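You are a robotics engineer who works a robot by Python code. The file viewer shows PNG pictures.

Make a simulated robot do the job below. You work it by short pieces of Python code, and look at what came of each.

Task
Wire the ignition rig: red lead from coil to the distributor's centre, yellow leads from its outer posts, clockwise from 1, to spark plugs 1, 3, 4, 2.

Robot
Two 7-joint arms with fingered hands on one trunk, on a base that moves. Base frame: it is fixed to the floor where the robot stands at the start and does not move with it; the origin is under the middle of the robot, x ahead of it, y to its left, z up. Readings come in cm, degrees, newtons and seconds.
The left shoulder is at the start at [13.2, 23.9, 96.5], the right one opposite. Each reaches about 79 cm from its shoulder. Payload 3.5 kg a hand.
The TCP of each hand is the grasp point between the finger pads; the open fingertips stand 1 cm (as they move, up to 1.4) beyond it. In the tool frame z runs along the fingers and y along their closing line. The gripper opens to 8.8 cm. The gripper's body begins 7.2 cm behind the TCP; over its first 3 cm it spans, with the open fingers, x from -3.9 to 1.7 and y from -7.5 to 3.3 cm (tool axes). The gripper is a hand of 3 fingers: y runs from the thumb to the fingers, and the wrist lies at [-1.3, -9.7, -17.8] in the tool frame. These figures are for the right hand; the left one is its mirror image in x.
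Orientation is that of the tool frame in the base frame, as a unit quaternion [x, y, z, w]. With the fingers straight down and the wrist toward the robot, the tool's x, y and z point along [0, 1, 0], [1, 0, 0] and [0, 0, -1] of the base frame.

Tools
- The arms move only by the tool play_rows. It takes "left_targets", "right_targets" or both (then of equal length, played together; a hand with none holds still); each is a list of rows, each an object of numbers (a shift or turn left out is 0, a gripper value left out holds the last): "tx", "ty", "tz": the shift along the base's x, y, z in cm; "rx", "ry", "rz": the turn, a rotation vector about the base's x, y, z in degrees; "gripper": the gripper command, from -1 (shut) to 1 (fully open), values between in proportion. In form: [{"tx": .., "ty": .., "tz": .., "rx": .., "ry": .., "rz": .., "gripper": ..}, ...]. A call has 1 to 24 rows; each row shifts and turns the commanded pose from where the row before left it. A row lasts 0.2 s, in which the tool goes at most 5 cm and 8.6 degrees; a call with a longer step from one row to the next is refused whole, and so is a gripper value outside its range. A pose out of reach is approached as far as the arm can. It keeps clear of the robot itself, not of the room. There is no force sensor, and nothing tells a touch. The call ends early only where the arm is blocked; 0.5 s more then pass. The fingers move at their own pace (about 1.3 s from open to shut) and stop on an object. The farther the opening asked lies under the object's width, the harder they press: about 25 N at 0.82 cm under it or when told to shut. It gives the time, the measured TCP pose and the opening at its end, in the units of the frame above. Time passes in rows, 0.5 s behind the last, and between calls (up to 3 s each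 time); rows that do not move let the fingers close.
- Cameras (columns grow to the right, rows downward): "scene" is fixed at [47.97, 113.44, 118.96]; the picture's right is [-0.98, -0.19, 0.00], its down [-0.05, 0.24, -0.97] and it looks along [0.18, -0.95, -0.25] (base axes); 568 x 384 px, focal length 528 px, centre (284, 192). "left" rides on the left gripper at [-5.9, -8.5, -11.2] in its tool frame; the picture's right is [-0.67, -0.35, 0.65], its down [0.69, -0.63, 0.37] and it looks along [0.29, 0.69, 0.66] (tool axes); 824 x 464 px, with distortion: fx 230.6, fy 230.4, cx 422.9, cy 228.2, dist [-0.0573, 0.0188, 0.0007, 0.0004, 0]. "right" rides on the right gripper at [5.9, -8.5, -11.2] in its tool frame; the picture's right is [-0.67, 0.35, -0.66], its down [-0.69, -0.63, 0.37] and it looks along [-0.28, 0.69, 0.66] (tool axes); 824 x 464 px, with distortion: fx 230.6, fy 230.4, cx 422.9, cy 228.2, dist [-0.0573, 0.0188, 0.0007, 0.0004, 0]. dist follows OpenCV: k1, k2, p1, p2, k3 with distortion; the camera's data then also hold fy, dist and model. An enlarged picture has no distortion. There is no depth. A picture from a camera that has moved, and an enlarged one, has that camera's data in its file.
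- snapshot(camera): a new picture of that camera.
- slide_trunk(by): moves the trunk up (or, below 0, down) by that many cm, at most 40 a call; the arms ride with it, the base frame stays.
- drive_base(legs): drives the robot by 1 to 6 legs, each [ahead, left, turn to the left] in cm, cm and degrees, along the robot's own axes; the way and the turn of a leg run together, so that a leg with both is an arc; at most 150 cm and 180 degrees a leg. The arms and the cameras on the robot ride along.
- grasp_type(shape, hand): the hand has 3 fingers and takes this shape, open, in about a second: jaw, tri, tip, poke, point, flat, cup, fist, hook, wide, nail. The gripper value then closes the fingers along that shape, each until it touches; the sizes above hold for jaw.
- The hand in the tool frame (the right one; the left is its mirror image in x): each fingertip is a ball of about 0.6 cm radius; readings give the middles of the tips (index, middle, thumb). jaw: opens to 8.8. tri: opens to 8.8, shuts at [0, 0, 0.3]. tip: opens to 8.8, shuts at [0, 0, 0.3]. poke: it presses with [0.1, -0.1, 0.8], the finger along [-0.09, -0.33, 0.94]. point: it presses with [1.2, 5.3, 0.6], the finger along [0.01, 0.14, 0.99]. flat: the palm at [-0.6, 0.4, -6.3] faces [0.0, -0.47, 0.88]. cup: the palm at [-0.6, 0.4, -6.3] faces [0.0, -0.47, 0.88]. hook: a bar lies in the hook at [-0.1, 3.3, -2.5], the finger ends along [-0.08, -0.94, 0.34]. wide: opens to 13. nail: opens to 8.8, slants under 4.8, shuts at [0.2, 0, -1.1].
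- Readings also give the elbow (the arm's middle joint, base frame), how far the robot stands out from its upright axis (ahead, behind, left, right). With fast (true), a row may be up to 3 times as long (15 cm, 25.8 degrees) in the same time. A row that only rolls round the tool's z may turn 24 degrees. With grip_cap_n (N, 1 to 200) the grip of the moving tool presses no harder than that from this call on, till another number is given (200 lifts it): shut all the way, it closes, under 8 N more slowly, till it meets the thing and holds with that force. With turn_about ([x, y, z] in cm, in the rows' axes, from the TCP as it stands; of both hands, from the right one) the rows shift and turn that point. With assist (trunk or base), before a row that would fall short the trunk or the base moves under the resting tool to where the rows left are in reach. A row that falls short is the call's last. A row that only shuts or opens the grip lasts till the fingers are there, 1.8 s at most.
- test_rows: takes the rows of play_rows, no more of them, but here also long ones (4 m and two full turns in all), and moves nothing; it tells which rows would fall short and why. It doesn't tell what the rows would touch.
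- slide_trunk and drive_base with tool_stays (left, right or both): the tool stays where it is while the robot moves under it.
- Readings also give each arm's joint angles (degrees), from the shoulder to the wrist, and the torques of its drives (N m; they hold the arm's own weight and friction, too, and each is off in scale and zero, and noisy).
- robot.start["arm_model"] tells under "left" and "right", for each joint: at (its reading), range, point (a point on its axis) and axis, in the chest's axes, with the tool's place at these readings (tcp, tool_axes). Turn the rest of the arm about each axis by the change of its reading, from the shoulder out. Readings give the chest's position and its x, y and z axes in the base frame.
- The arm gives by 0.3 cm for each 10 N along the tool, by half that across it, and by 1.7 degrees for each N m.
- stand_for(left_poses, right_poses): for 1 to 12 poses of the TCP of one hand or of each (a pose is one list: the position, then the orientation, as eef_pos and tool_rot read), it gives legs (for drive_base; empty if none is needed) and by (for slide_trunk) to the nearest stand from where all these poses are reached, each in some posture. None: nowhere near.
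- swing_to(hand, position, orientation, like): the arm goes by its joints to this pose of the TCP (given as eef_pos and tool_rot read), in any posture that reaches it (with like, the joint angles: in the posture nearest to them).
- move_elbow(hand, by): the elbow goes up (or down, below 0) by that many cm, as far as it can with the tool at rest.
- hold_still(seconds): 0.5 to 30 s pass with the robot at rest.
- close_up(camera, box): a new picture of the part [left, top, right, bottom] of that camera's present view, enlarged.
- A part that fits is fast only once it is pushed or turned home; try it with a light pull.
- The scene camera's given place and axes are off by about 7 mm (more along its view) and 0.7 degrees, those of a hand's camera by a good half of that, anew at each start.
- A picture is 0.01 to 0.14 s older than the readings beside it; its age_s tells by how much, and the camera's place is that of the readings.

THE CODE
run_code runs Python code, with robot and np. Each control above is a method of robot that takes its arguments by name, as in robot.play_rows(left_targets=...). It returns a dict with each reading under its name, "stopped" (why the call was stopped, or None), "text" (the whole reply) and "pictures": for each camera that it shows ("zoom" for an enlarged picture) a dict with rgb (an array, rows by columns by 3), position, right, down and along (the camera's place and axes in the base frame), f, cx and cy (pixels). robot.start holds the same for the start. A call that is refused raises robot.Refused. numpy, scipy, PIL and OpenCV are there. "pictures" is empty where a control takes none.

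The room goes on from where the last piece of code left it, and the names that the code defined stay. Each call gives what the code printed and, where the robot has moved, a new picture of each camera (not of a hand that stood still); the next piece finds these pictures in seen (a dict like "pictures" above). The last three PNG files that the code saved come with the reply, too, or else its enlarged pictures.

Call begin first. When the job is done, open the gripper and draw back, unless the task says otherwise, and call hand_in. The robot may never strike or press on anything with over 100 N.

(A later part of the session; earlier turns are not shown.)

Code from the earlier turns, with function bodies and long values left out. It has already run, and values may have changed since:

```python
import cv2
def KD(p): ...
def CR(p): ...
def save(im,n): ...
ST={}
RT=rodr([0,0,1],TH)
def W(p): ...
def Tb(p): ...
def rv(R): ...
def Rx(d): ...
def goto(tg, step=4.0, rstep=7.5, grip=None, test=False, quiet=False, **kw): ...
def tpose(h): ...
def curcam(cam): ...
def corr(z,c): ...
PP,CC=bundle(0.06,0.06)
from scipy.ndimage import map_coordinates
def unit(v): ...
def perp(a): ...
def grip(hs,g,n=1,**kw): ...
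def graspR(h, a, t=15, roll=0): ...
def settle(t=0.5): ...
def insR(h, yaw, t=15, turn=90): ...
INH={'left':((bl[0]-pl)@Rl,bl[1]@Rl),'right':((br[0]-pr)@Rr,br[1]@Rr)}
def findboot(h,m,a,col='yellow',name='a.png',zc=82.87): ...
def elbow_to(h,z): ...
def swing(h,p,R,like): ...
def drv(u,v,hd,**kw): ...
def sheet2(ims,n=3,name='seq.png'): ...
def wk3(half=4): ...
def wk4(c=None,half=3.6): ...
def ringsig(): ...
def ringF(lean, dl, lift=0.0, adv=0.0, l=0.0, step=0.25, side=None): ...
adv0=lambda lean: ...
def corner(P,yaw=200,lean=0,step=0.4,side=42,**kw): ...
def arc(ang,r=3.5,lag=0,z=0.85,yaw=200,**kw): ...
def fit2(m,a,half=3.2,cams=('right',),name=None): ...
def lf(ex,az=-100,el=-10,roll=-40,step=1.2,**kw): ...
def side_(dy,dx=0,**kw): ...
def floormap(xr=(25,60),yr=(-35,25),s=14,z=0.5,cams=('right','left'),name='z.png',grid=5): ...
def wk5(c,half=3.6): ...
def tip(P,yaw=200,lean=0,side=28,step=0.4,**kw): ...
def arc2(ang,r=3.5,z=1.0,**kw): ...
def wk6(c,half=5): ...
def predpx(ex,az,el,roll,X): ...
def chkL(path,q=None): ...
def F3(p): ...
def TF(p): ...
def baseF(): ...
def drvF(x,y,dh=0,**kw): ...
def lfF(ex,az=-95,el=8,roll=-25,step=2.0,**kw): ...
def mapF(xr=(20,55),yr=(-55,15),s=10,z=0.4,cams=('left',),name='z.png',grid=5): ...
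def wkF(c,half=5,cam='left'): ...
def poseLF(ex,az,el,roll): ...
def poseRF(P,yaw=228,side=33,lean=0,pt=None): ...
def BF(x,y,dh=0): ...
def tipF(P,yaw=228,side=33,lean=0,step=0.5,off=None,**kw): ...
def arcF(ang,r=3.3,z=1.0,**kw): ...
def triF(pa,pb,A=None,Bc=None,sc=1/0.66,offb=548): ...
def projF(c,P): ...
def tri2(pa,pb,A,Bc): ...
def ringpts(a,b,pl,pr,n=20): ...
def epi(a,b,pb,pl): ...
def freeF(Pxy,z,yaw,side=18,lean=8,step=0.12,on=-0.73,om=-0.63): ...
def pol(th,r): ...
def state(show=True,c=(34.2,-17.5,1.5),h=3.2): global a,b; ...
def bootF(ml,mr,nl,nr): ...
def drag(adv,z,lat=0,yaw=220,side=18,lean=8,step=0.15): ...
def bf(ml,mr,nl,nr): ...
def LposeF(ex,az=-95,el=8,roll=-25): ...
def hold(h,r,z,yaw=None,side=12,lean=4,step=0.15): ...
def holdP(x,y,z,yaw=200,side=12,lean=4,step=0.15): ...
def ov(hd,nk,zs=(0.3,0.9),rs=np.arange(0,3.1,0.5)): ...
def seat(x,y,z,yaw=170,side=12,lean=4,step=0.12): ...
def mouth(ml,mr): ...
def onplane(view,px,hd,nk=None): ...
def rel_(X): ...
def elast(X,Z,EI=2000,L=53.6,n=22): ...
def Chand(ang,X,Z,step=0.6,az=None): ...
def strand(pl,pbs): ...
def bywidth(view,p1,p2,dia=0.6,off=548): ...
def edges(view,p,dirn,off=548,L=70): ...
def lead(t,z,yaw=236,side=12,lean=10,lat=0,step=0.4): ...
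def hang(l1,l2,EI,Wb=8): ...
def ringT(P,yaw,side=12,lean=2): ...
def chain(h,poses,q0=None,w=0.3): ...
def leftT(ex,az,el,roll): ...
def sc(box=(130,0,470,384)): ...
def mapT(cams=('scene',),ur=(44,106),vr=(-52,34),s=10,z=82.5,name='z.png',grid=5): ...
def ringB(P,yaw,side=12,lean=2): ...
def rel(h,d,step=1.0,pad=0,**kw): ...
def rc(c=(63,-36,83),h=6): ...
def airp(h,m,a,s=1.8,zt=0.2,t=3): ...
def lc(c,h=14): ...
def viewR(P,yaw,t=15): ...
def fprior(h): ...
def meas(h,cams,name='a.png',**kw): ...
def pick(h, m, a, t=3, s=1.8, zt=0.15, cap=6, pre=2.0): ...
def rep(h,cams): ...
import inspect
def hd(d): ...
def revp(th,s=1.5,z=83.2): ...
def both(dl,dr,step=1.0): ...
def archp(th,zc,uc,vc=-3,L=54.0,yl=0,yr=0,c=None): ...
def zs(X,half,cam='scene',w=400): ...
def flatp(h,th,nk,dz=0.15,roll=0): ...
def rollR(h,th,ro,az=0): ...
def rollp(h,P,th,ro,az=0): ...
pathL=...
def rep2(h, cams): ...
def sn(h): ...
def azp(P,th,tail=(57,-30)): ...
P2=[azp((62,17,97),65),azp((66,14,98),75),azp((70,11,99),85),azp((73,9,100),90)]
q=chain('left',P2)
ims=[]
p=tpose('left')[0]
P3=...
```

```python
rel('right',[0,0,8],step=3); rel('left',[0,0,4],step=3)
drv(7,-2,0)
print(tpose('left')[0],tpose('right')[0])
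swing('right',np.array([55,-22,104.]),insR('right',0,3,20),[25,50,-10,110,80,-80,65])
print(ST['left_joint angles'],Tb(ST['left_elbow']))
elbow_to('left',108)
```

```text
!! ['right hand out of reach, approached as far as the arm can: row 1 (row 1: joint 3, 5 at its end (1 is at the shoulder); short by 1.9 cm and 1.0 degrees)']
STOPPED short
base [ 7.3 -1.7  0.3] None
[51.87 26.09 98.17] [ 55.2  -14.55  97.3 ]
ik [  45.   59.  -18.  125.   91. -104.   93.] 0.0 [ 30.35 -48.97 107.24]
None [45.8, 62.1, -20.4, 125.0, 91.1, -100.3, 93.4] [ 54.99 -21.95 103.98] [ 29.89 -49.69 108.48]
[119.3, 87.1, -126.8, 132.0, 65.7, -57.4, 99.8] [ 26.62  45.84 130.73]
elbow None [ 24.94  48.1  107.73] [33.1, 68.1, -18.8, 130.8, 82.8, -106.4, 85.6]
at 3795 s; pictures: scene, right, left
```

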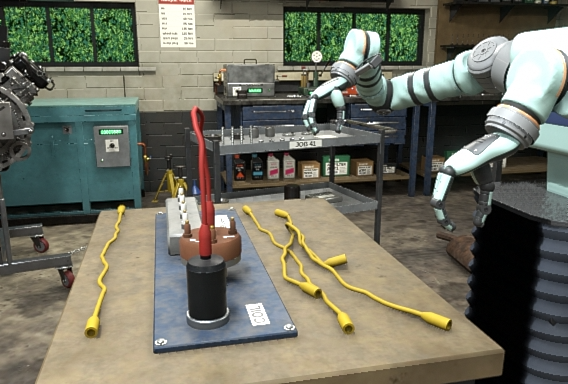

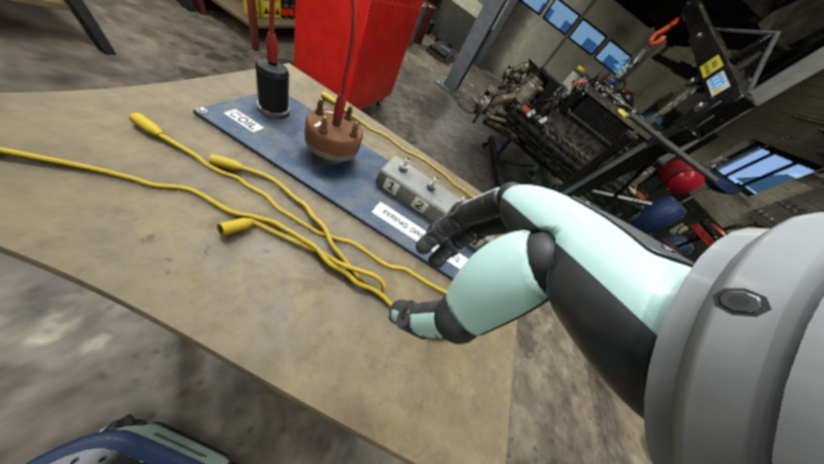

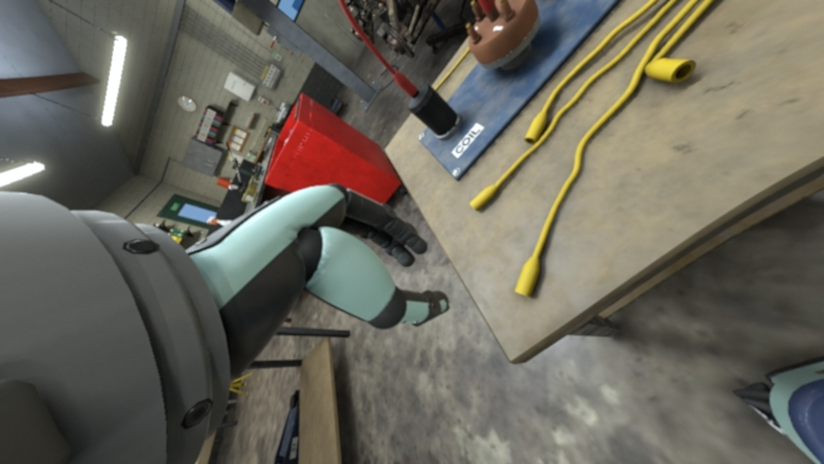

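```python
goto({'left':(np.array([53,24,88.]),graspR('left',hd(112),3))},step=2.5); settle()
mL,aL=findboot('left',[51.7,25.5,82.87],hd(120),name='a.png')
```

```text
left at [53.06 24.13 87.87] err [ 0.06  0.13 -0.13] rot err 0.40 q [  32.   53.  -35.  123.   63. -119.  112.] elb [ 26.  43. 101.] w 3.03
mouth [51.85 25.09 82.84] axis [-0.51, 0.86, 0.003] n [76] med 0.013 sd [0.008, 0.013, 0.018, 0.004, 0.006] 
  on table [51.84 25.07 82.87]
at 3797 s; pictures: scene, left, a.png
```

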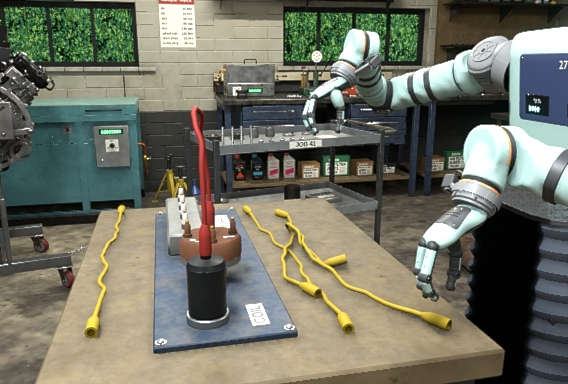

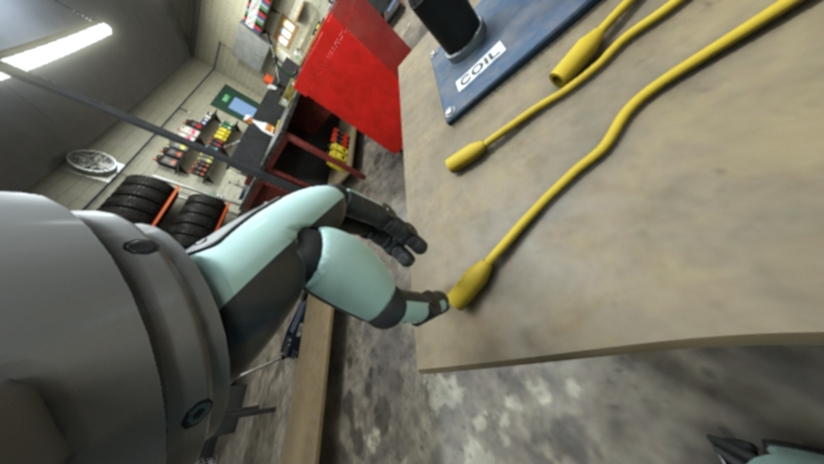

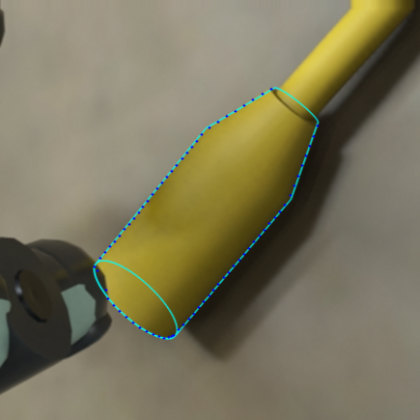

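```python
pick('left',mL,aL,t=0,s=2.1,zt=0.17,cap=8)
goto({'left':(np.array([58,24.3,83.5]),graspR('left',hd(100),0))},step=0.7,rstep=3,quiet=True)
ims=[]; sn('left'); zs(tpose('left')[0],4)
grip('left',-1,6,grip_cap_n=25); print(ST['left_fingertips']); sn('left'); zs(tpose('left')[0],4)
settle(2); print(ST['left_fingertips']); sn('left'); zs(tpose('left')[0],4)
sheet2(ims,4,'a.png')
```

```text
err [ 0.3   0.04 -0.04]
w 1.73 [[-0.41, 1.3, 0.26], [0.93, 1.38, 0.29], [-0.13, -1.25, 0.21]] INH (array([ 2.29, -0.28,  0.16]), array([ 1.  , -0.  , -0.01]))
[[-0.42, 0.83, 0.26], [0.9, 1.24, 0.4], [0.33, -0.96, 0.12]]
[[-0.73, 0.84, 0.23], [0.9, 1.24, 0.4], [0.14, -0.95, 0.15]]
at 3809 s; pictures: scene, left, a.png
```

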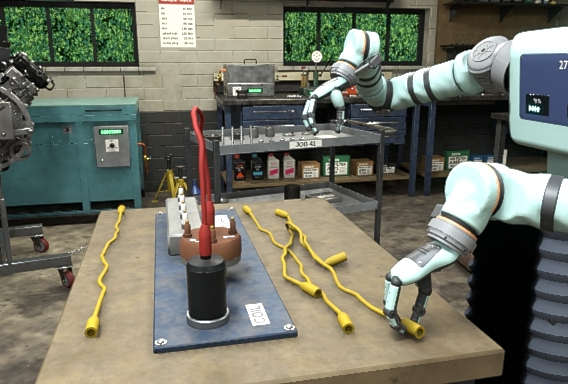

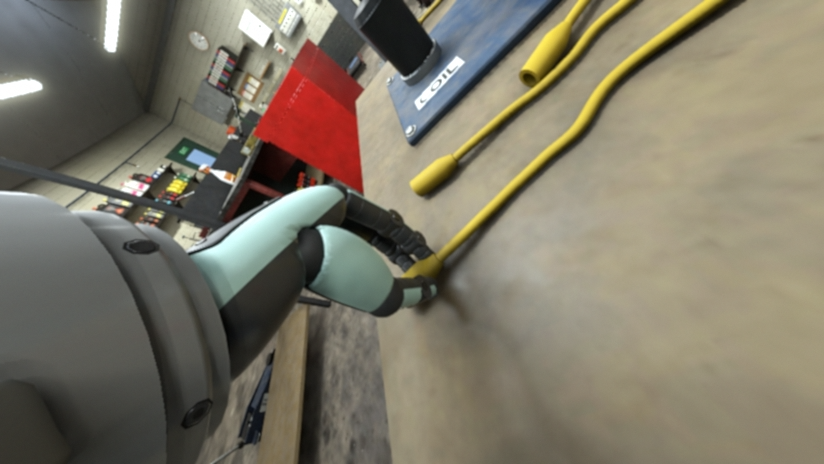

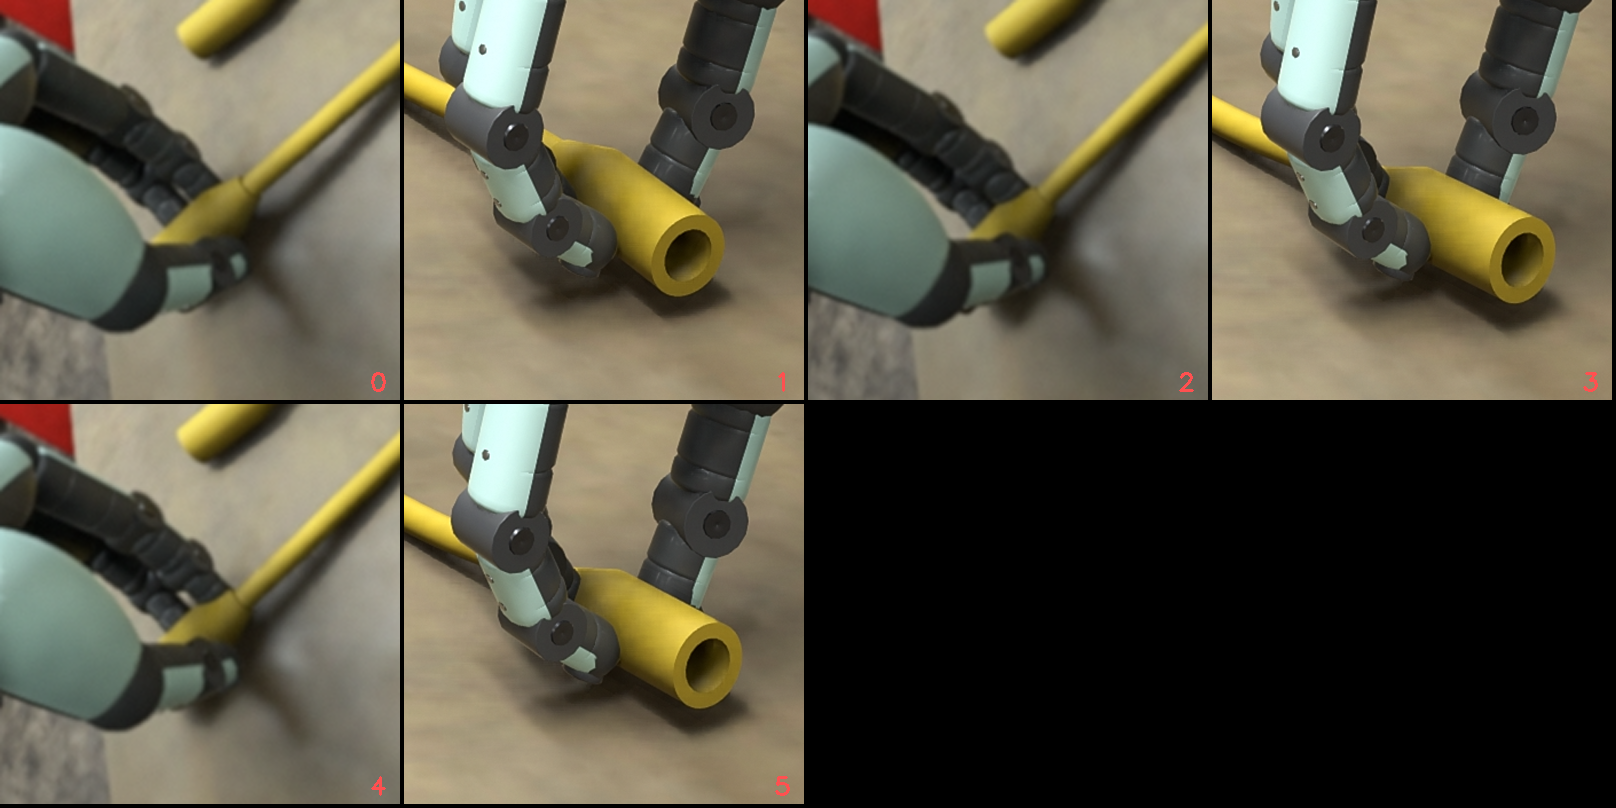

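```python
rel('left',[0,0,-0.3],step=0.3)
grip('left',-0.8,1,grip_cap_n=6)
for g in (-0.6,-0.5,-0.35): grip('left',g,2)
rel('left',[0,0,4],step=1.2); settle()
mL,aL=findboot('left',[57.5,27,82.87],hd(100),name=None)
pick('left',mL,aL,t=0,s=1.7,zt=0.2,cap=8)
p0=tpose('left')[0]; az=np.degrees(np.arctan2(aL[1],aL[0]))-90
ims=[]
goto({'left':rollp('left',p0+[0,-0.3,4],-12,0,az)},step=1,rstep=4,quiet=True)
goto({'left':rollp('left',p0+[0,-1.0,9],-20,0,az)},step=1,rstep=4,quiet=True)
goto({'left':rollp('left',p0+[0,-2.5,14],-25,0,az)},step=1,rstep=4)
sn('left'); zs(tpose('left')[0],4); print(ST['left_fingertips']); sheet2(ims,2,'a.png')
```

```text
mouth [56.96 27.06 82.85] axis [-0.293, 0.956, 0.003] n [57] med 0.012 sd [0.009, 0.013, 0.017, 0.005, 0.006] 
  on table [56.95 27.04 82.87]
err [ 0.02 -0.15  0.06]
w 1.2 [[-0.5, 1.2, 0.48], [0.96, 1.27, 0.34], [-0.05, -1.31, 0.2]] INH (array([1.87, 0.02, 0.23]), array([ 1.  , -0.  , -0.01]))
left at [57.45 22.84 97.13] err [-0.03  0.08  0.01] rot err 0.27 q [  64.   52.  -52.  113.   96. -149.  125.] elb [ 37.  39. 110.] w 1.21
[[-0.65, 1.09, 0.42], [0.96, 1.27, 0.34], [-0.05, -1.31, 0.2]]
at 3828 s; pictures: scene, left, a.png
```

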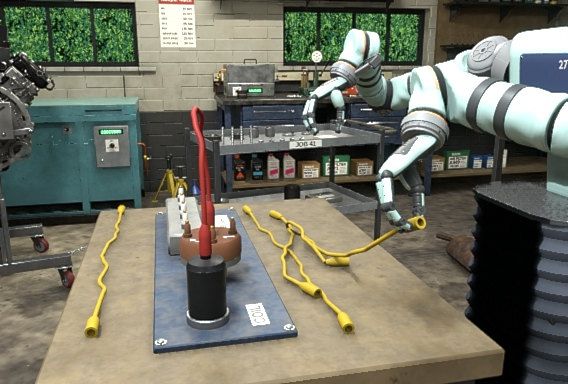

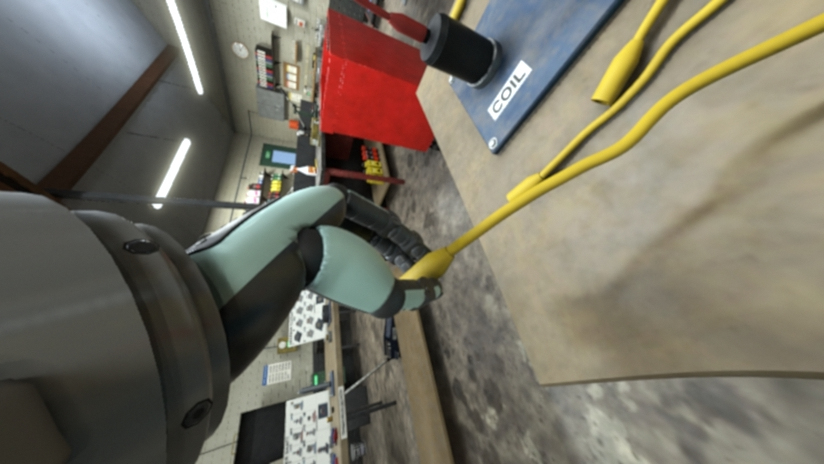

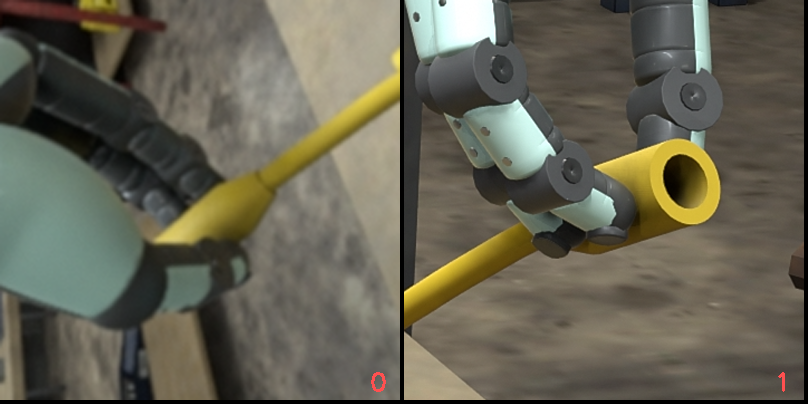

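```python
from scipy.ndimage import distance_transform_edt as edt
def ymask(rgb):
    hsv=cv2.cvtColor(np.ascontiguousarray(rgb),cv2.COLOR_RGB2HSV); H,S_,V=[hsv[...,i].astype(int) for i in range(3)]
    return (H>=19)&(H<=32)&(S_>150)&(V>50)
def projD(z,X):
    Xc=(W(np.atleast_2d(X))-z['position'])@CR(z) if False else (np.atleast_2d(X)@RT.T+W([0,0,0])-z['position'])@CR(z)
    K,d=KD(z); zz=np.maximum(Xc[:,2],1e-3); a=Xc[:,0]/zz; b=Xc[:,1]/zz; r2=a*a+b*b; k=1+d[0]*r2+d[1]*r2*r2
    u=K[0,0]*(a*k+2*d[2]*a*b+d[3]*(r2+2*a*a))+K[0,2]; v=K[1,1]*(b*k+d[2]*(r2+2*b*b)+2*d[3]*a*b)+K[1,2]
    bad=(Xc[:,2]<1)|(r2>6); u[bad]=-100
    return np.c_[u,v],zz
def trace(p0,d0,n=40,cams=('scene','left','right'),step=1.0,name='t.png',views=None):
    vs=views or [corr(curcam(c),CC[c]) for c in cams]; F=[]
    for z in vs:
        mk=ymask(z['rgb']); F.append(edt(mk)-edt(~mk))
    P=[np.array(p0,float)]; d=unit(d0); g=np.arange(-0.6,0.61,0.05); A,B=[x.ravel() for x in np.meshgrid(g,g)]
    for i in range(n):
        b,c=perp(d); X=P[-1]+step*d+A[:,None]*b+B[:,None]*c; cost=0.15*(A*A+B*B)
        for z,f in zip(vs,F):
            uv,zz=projD(z,X); val=map_coordinates(f,[uv[:,1]-0.5,uv[:,0]-0.5],order=1,mode='constant',cval=np.nan)*zz/z['f']
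            e=np.clip(0.35-val,0,0.9)**2; cost=cost+np.where(np.isnan(e),0.3,e)
        x=X[np.argmin(cost)]; dn=unit(x-P[-1]); P.append(P[-1]+step*dn); d=unit(0.6*d+0.4*dn)
    P=np.array(P); out=[]
    for z in vs:
        im=np.ascontiguousarray(z['rgb']).copy(); uv,_=projD(z,P)
        for i,x in enumerate(uv): cv2.circle(im,tuple(np.round(x-0.5).astype(int).tolist()),2 if i%5==0 else 1,(255,0,0) if i%5==0 else (0,0,255),-1)
        o=np.zeros((464,824,3),np.uint8); o[:im.shape[0],:im.shape[1]]=im; out.append(o)
    if name: save(np.vstack(out),name)
    return P
p,R=tpose('left'); m,a=INH['left']
TP=trace(p+R@(m-4.23*a),-R@a,n=34); print(np.round(TP[::2],1).tolist())
```

```text
[[58.1, 20.9, 95.9], [58.3, 19.3, 94.7], [58.6, 17.7, 93.6], [58.9, 16.1, 92.4], [59.0, 14.4, 91.4], [59.1, 12.8, 90.2], [59.3, 11.1, 89.2], [60.1, 9.4, 88.3], [60.0, 7.6, 87.5], [59.6, 5.9, 86.5], [59.3, 4.1, 85.8], [59.1, 2.2, 85.1], [59.8, 0.4, 84.5], [59.9, -1.5, 84.0], [60.7, -3.3, 83.7], [61.4, -5.1, 83.9], [61.7, -7.1, 83.9], [62.1, -9.0, 83.7]]
at 3828 s; pictures: t.png
```

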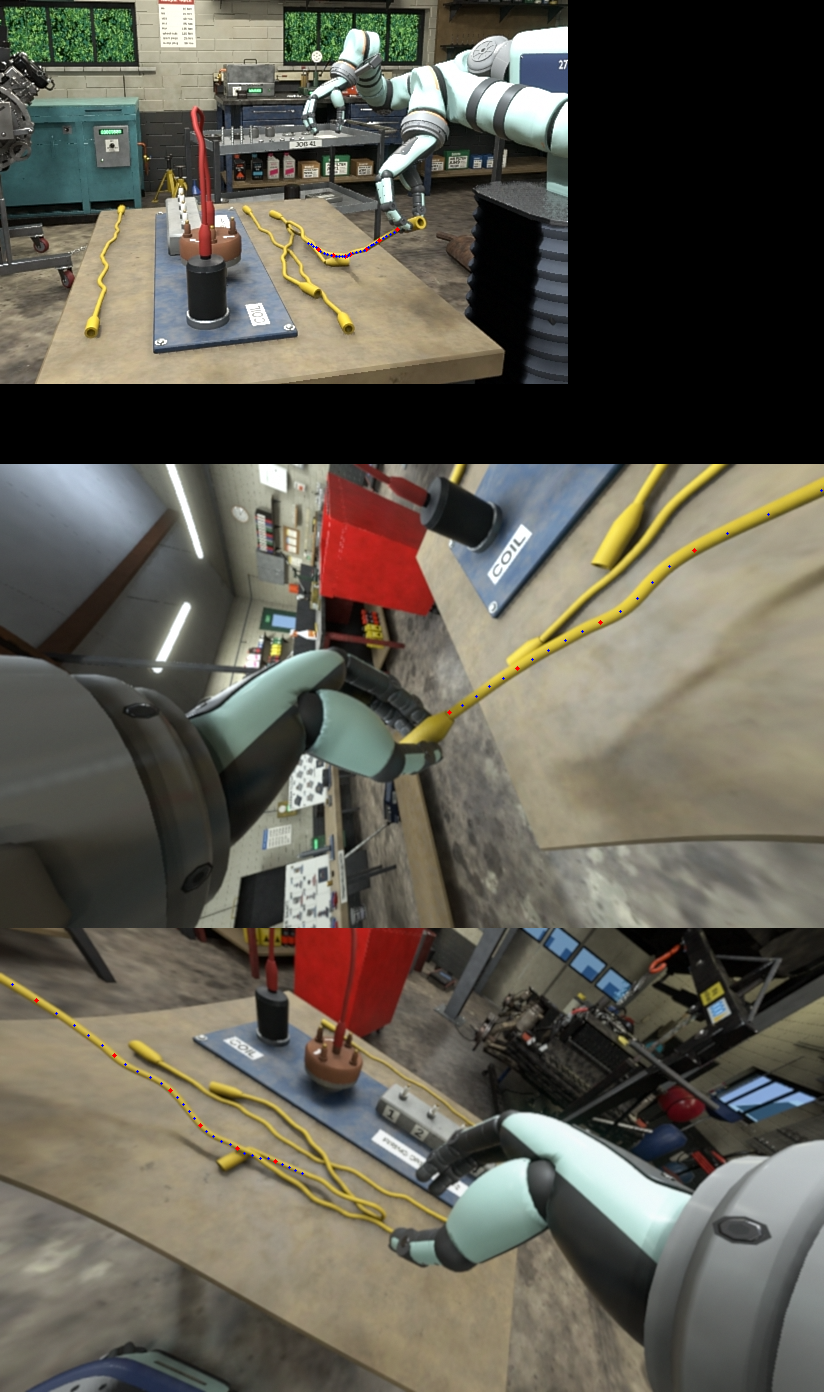

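```python
R=insR('right',0,0,33); P=np.array([59.2,3.8,84.3])
chain('right',[(np.array([58,-10,97.]),R),(P-6*R[:,2],R),(P,R)])
goto({'right':(np.array([58,-10,97.]),R)},quiet=True,grip=-0.2); goto({'right':(P-6*R[:,2],R)},step=3,quiet=True)
print(ST['left_fingertips'])
goto({'right':(P,R)},step=1.5)
ims=[]; sn('right'); zs(P,6); sn('left'); sheet2(ims,3,'a.png')
```

```text
[ 58. -10.  97.] [44, 43, -33, 116, 67, -81, 95] 0.0 m 28
[59.  1. 89.] [41, 18, -35, 100, 46, -80, 88] 0.0 m 41
[59.  4. 84.] [39, 12, -39, 91, 37, -71, 85] 0.0 m 35
[[-0.54, 1.1, 0.29], [1.03, 1.18, 0.3], [-0.08, -1.31, 0.25]]
right at [59.17  3.61 84.2 ] err [-0.03 -0.19 -0.1 ] rot err 0.29 q [ 42.  17. -44.  92.  38. -68.  90.] elb [ 32. -30.  94.] w 3.57
at 3833 s; pictures: scene, right, a.png
```

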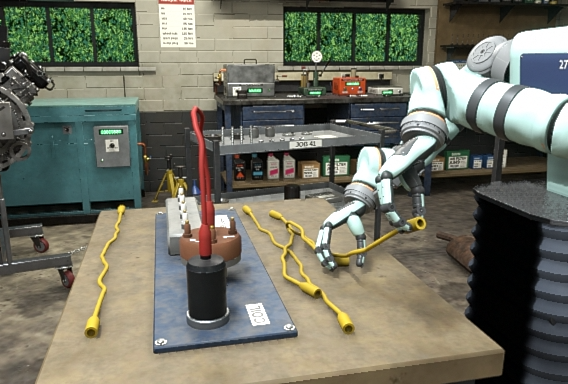

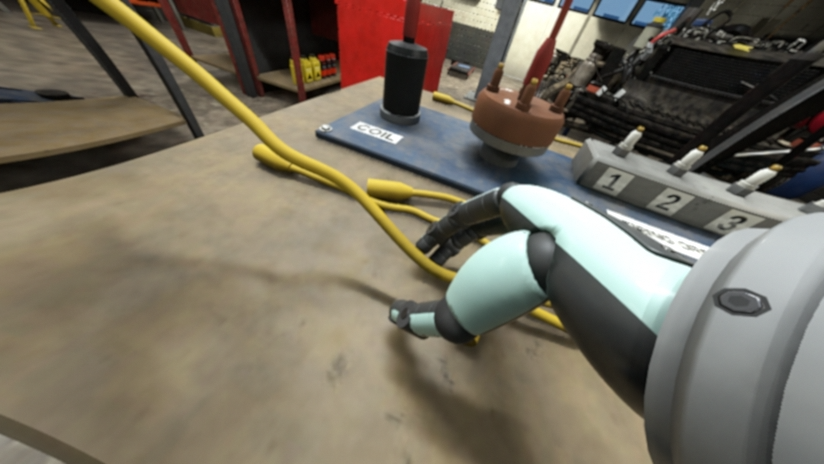

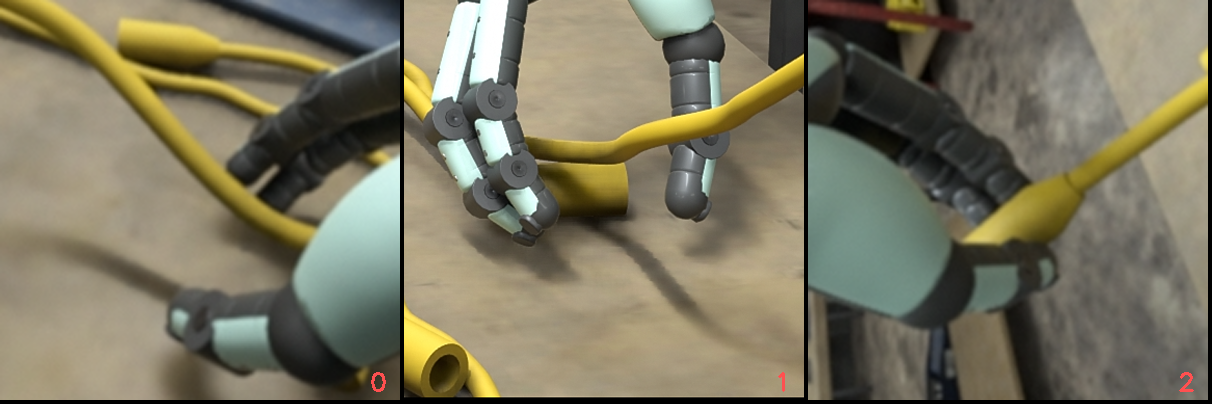

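```python
grip('right',-1,2,grip_cap_n=12); print(ST['right_fingertips'])
goto({'right':(np.array([59.3,1.5,87.5]),insR('right',0,0,25))},step=1,rstep=4,quiet=True)
goto({'right':(np.array([60,-2,90.]),insR('right',0,0,12))},step=1,rstep=4,quiet=True)
goto({'right':(np.array([60.5,-5,92.]),insR('right',0,0,0))},step=1,rstep=4)
print(ST['left_fingertips'],ST['right_fingertips'])
ims=[]; sn('right'); zs(tpose('right')[0],6); sn('left'); sheet2(ims,3,'a.png')
p,R=tpose('left'); m,a=INH['left']
TP=trace(p+R@(m-4.23*a),-R@a,n=30); print(np.round(TP[::2],1).tolist())
```

```text
[[0.56, 0.47, 0.4], [-0.97, -0.09, 0.49], [0.05, -0.43, 0.4]]
right at [60.71 -5.24 91.71] err [ 0.21 -0.24 -0.29] rot err 0.14 q [  55.   20.  -42.   98.   58. -117.   96.] elb [ 37. -30. 100.] w 0.03
[[-0.5, 0.38, 0.46], [0.91, 0.39, 0.39], [-0.02, -0.52, 0.32]] [[0.72, 0.13, 0.35], [-0.68, -0.19, 0.29], [0.08, -0.24, 0.29]]
code619:25: RuntimeWarning: invalid value encountered in cast
  for i,x in enumerate(uv): cv2.circle(im,tuple(np.round(x-0.5).astype(int).tolist()),2 if i%5==0 else 1,(255,0,0) if i%5==0 else (0,0,255),-1)
Traceback (most recent call last):
  File "code621", line 8, in <module>
    TP=trace(p+R@(m-4.23*a),-R@a,n=30); print(np.round(TP[::2],1).tolist())
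  File "code619", line 25, in trace
    for i,x in enumerate(uv): cv2.circle(im,tuple(np.round(x-0.5).astype(int).tolist()),2 if i%5==0 else 1,(255,0,0) if i%5==0 else (0,0,255),-1)
                              ~~~~~~~~~~^^^^^^^^^^^^^^^^^^^^^^^^^^^^^^^^^^^^^^^^^^^^^^^^^^^^^^^^^^^^^^^^^^^^^^^^^^^^^^^^^^^^^^^^^^^^^^^^^^^^^^^^^
cv2.error: OpenCV(4.12.0) :-1: error: (-5:Bad argument) in function 'circle'
> Overload resolution failed:
>  - Can't parse 'center'. Sequence item with index 1 has a wrong type
>  - Can't parse 'center'. Sequence item with index 1 has a wrong type
at 3839 s; pictures: scene, right, left, a.png
```

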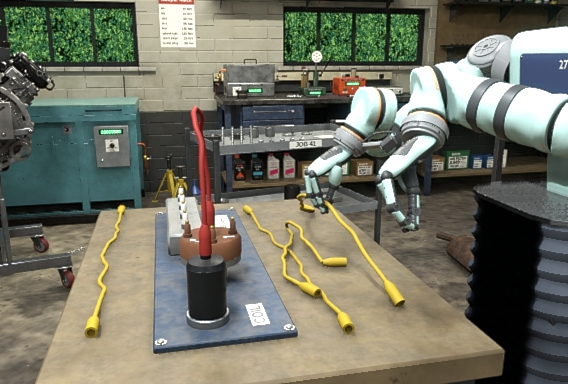

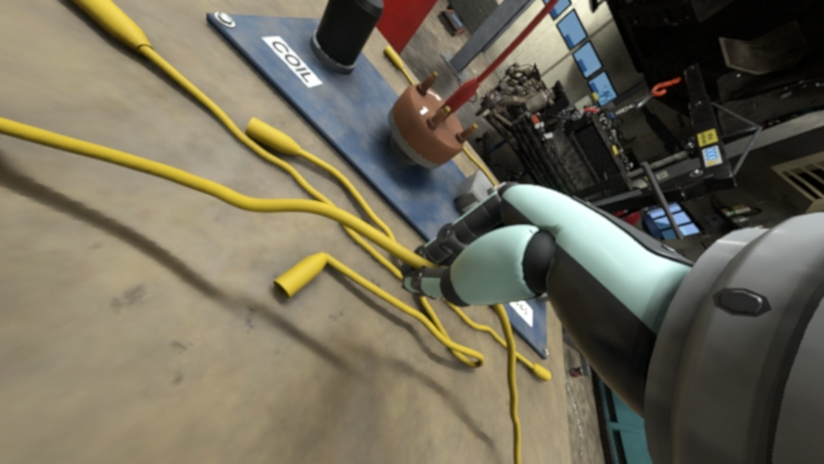

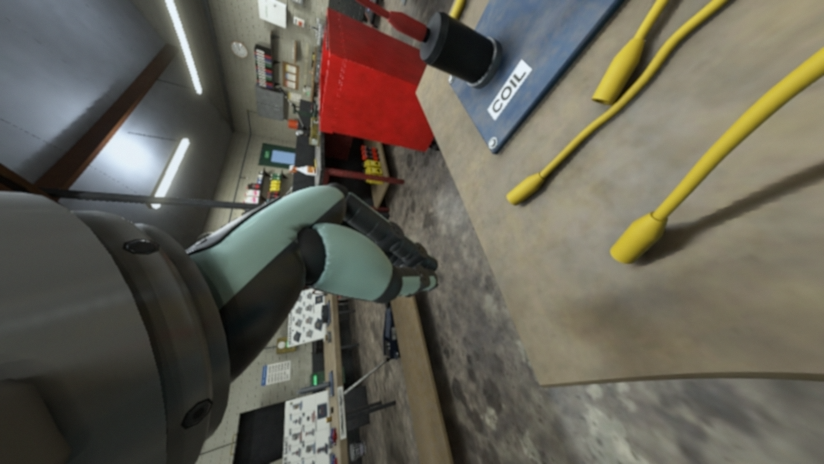

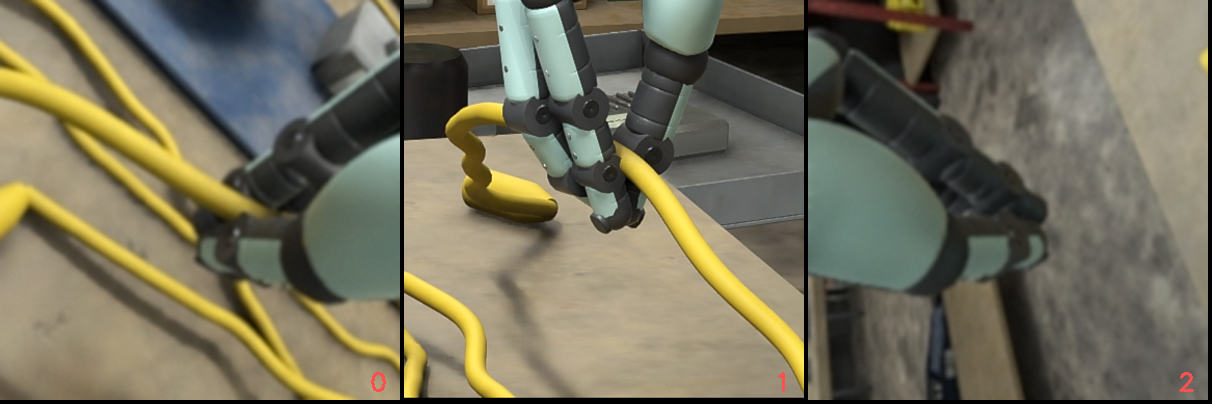

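```python
goto({'left':(np.array([57,24,93.]),graspR('left',hd(97),0))},grip=-0.35,quiet=True); settle()
pr,Rr=tpose('right'); c0=pr+[0,0,1.3]
def tr2(c0,n1=30,n2=36,cams=('scene','left','right')):
    vs=[corr(curcam(c),CC[c]) for c in cams]
    A=trace(c0,[0,1,-0.3],n=n1,views=vs,name='b.png'); B=trace(c0,[0,-1,-0.1],n=n2,views=vs,name='c.png'); return A,B
src=inspect.getsource(trace).replace("for i,x in enumerate(uv): cv2.circle","for i,x in enumerate(np.clip(np.nan_to_num(uv),-999,9999)): cv2.circle"); exec(src)
A_=trace(c0,[0,1,-0.3],n=26,name='b.png'); print(np.round(A_[::2],1).tolist())
mapT(('scene',),ur=(44,76),vr=(-52,34),s=12,z=82.8,name='c.png')
```

```text
[[60.7, -5.1, 93.1], [60.2, -3.2, 92.8], [60.0, -1.3, 92.4], [59.8, 0.6, 91.8], [59.1, 2.1, 90.8], [58.0, 3.4, 89.7], [57.6, 4.8, 88.5], [57.2, 6.4, 87.4], [56.7, 8.0, 86.2], [56.1, 9.5, 85.1], [55.5, 11.0, 83.9], [54.9, 12.4, 82.7], [54.6, 14.2, 81.9], [54.3, 16.1, 82.2]]
at 3842 s; pictures: scene, left, b.png, c.png
```

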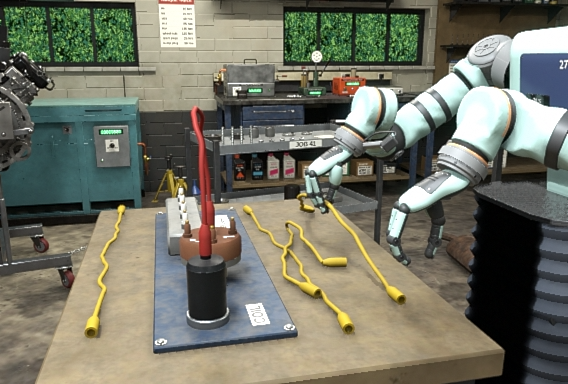

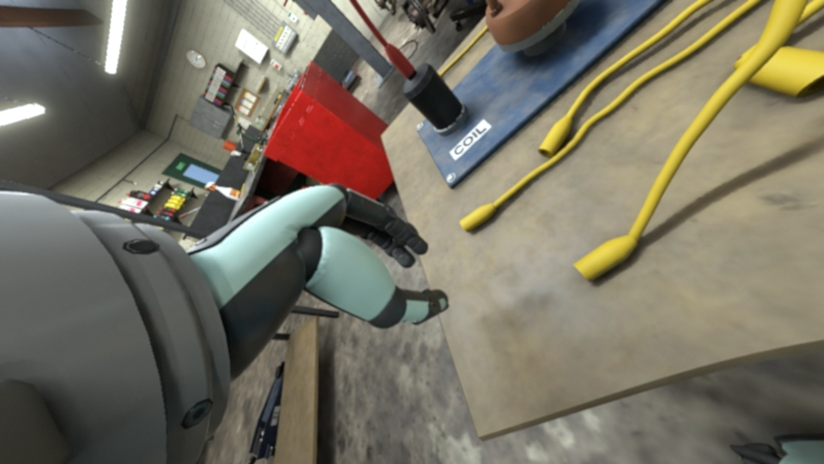

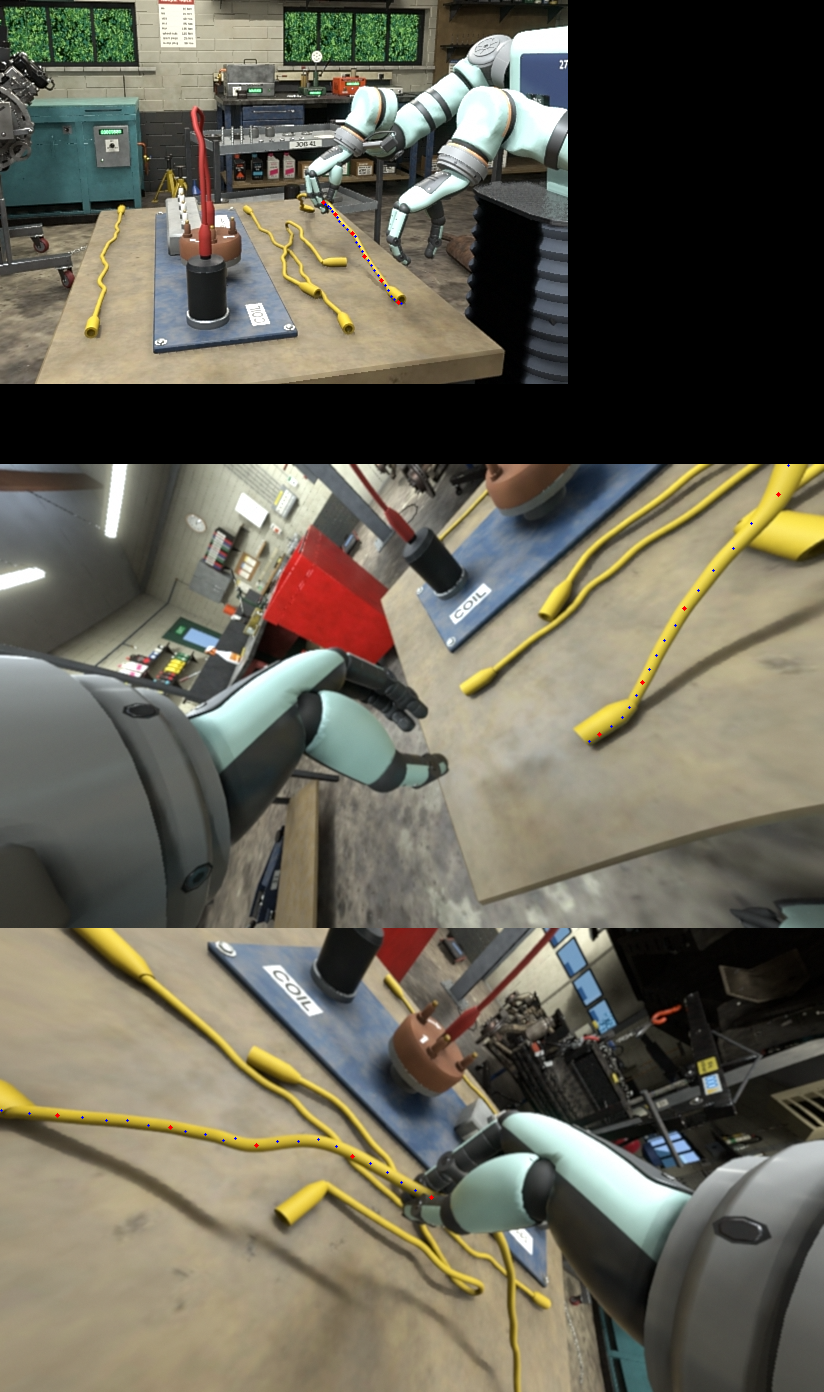

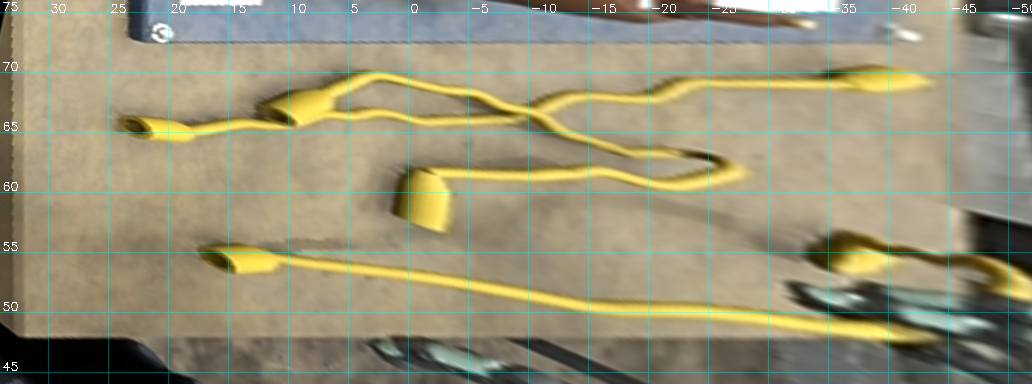

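```python
goto({'right':(np.array([60.5,-5.2,91.5]),insR('right',0,0,25))},step=1,rstep=5,quiet=True)
goto({'left':(np.array([55,15.5,88.]),graspR('left',hd(95),0))},step=2,quiet=True); settle()
mL,aL=findboot('left',[54.6,16,82.87],hd(95),name='a.png')
```

```text
mouth [53.37 15.49 82.87] axis [-0.751, 0.66, 0.0] n [38] med 0.015 sd [0.011, 0.012, 0.015, 0.006, 0.006] 
  on table [53.37 15.49 82.87]
at 3846 s; pictures: scene, right, left, a.png
```

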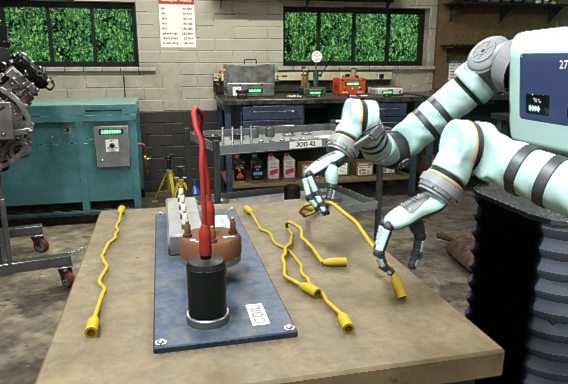

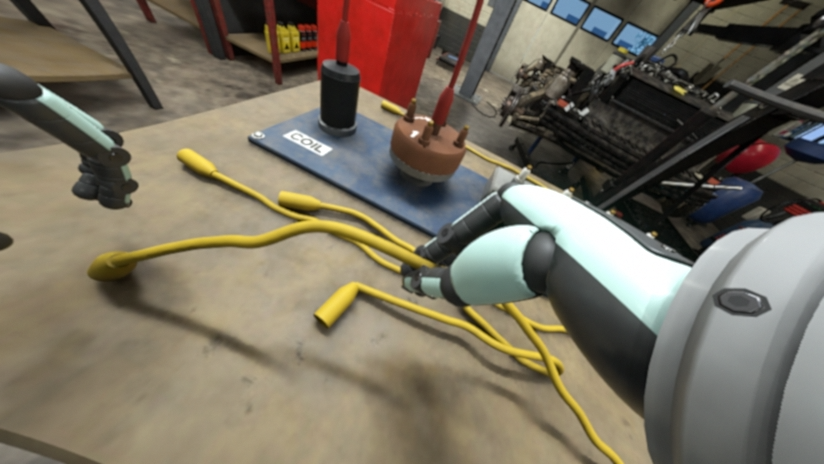

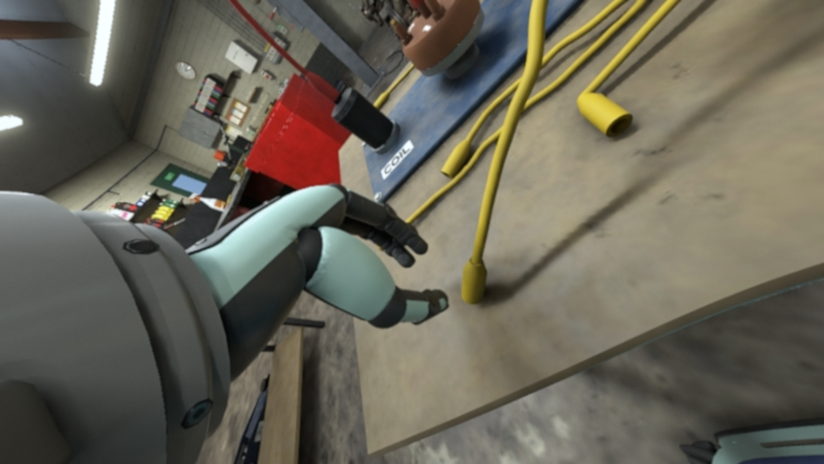

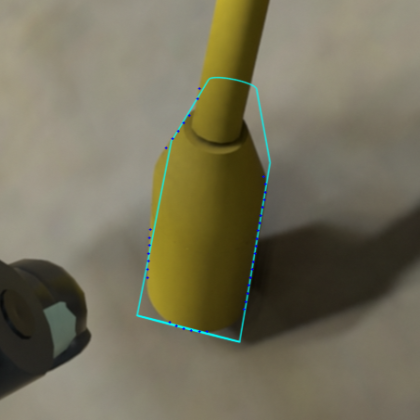

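```python
goto({'left':(np.array([55,24,92.]),graspR('left',hd(95),0))},step=2,quiet=True)
ims=[]
for zz in (96,101,106):
    goto({'right':(np.array([60.5,-5.2,zz]),insR('right',0,0,25))},step=1.2,rstep=5,quiet=True); settle(); sc((250,100,480,330))
sheet2([cv2.resize(i,(460,460),interpolation=cv2.INTER_CUBIC) for i in ims],3,'a.png')
pr,Rr=tpose('right'); c0=pr-1.3*Rr[:,2]
A_=trace(c0,[0,1,0.1],n=26,name='b.png'); print(np.round(A_[::2],1).tolist())
```

```text
[[60.5, -5.7, 107.1], [60.0, -3.9, 107.7], [59.6, -1.9, 107.8], [59.4, 0.0, 107.4], [58.6, 1.6, 106.6], [57.6, 2.8, 105.4], [57.2, 4.3, 104.1], [56.9, 5.8, 102.8], [56.2, 7.1, 101.5], [55.6, 8.4, 100.1], [54.8, 9.5, 98.6], [54.7, 10.7, 97.0], [54.5, 11.5, 95.2], [54.3, 11.4, 93.3]]
at 3854 s; pictures: scene, right, left, a.png, b.png
```

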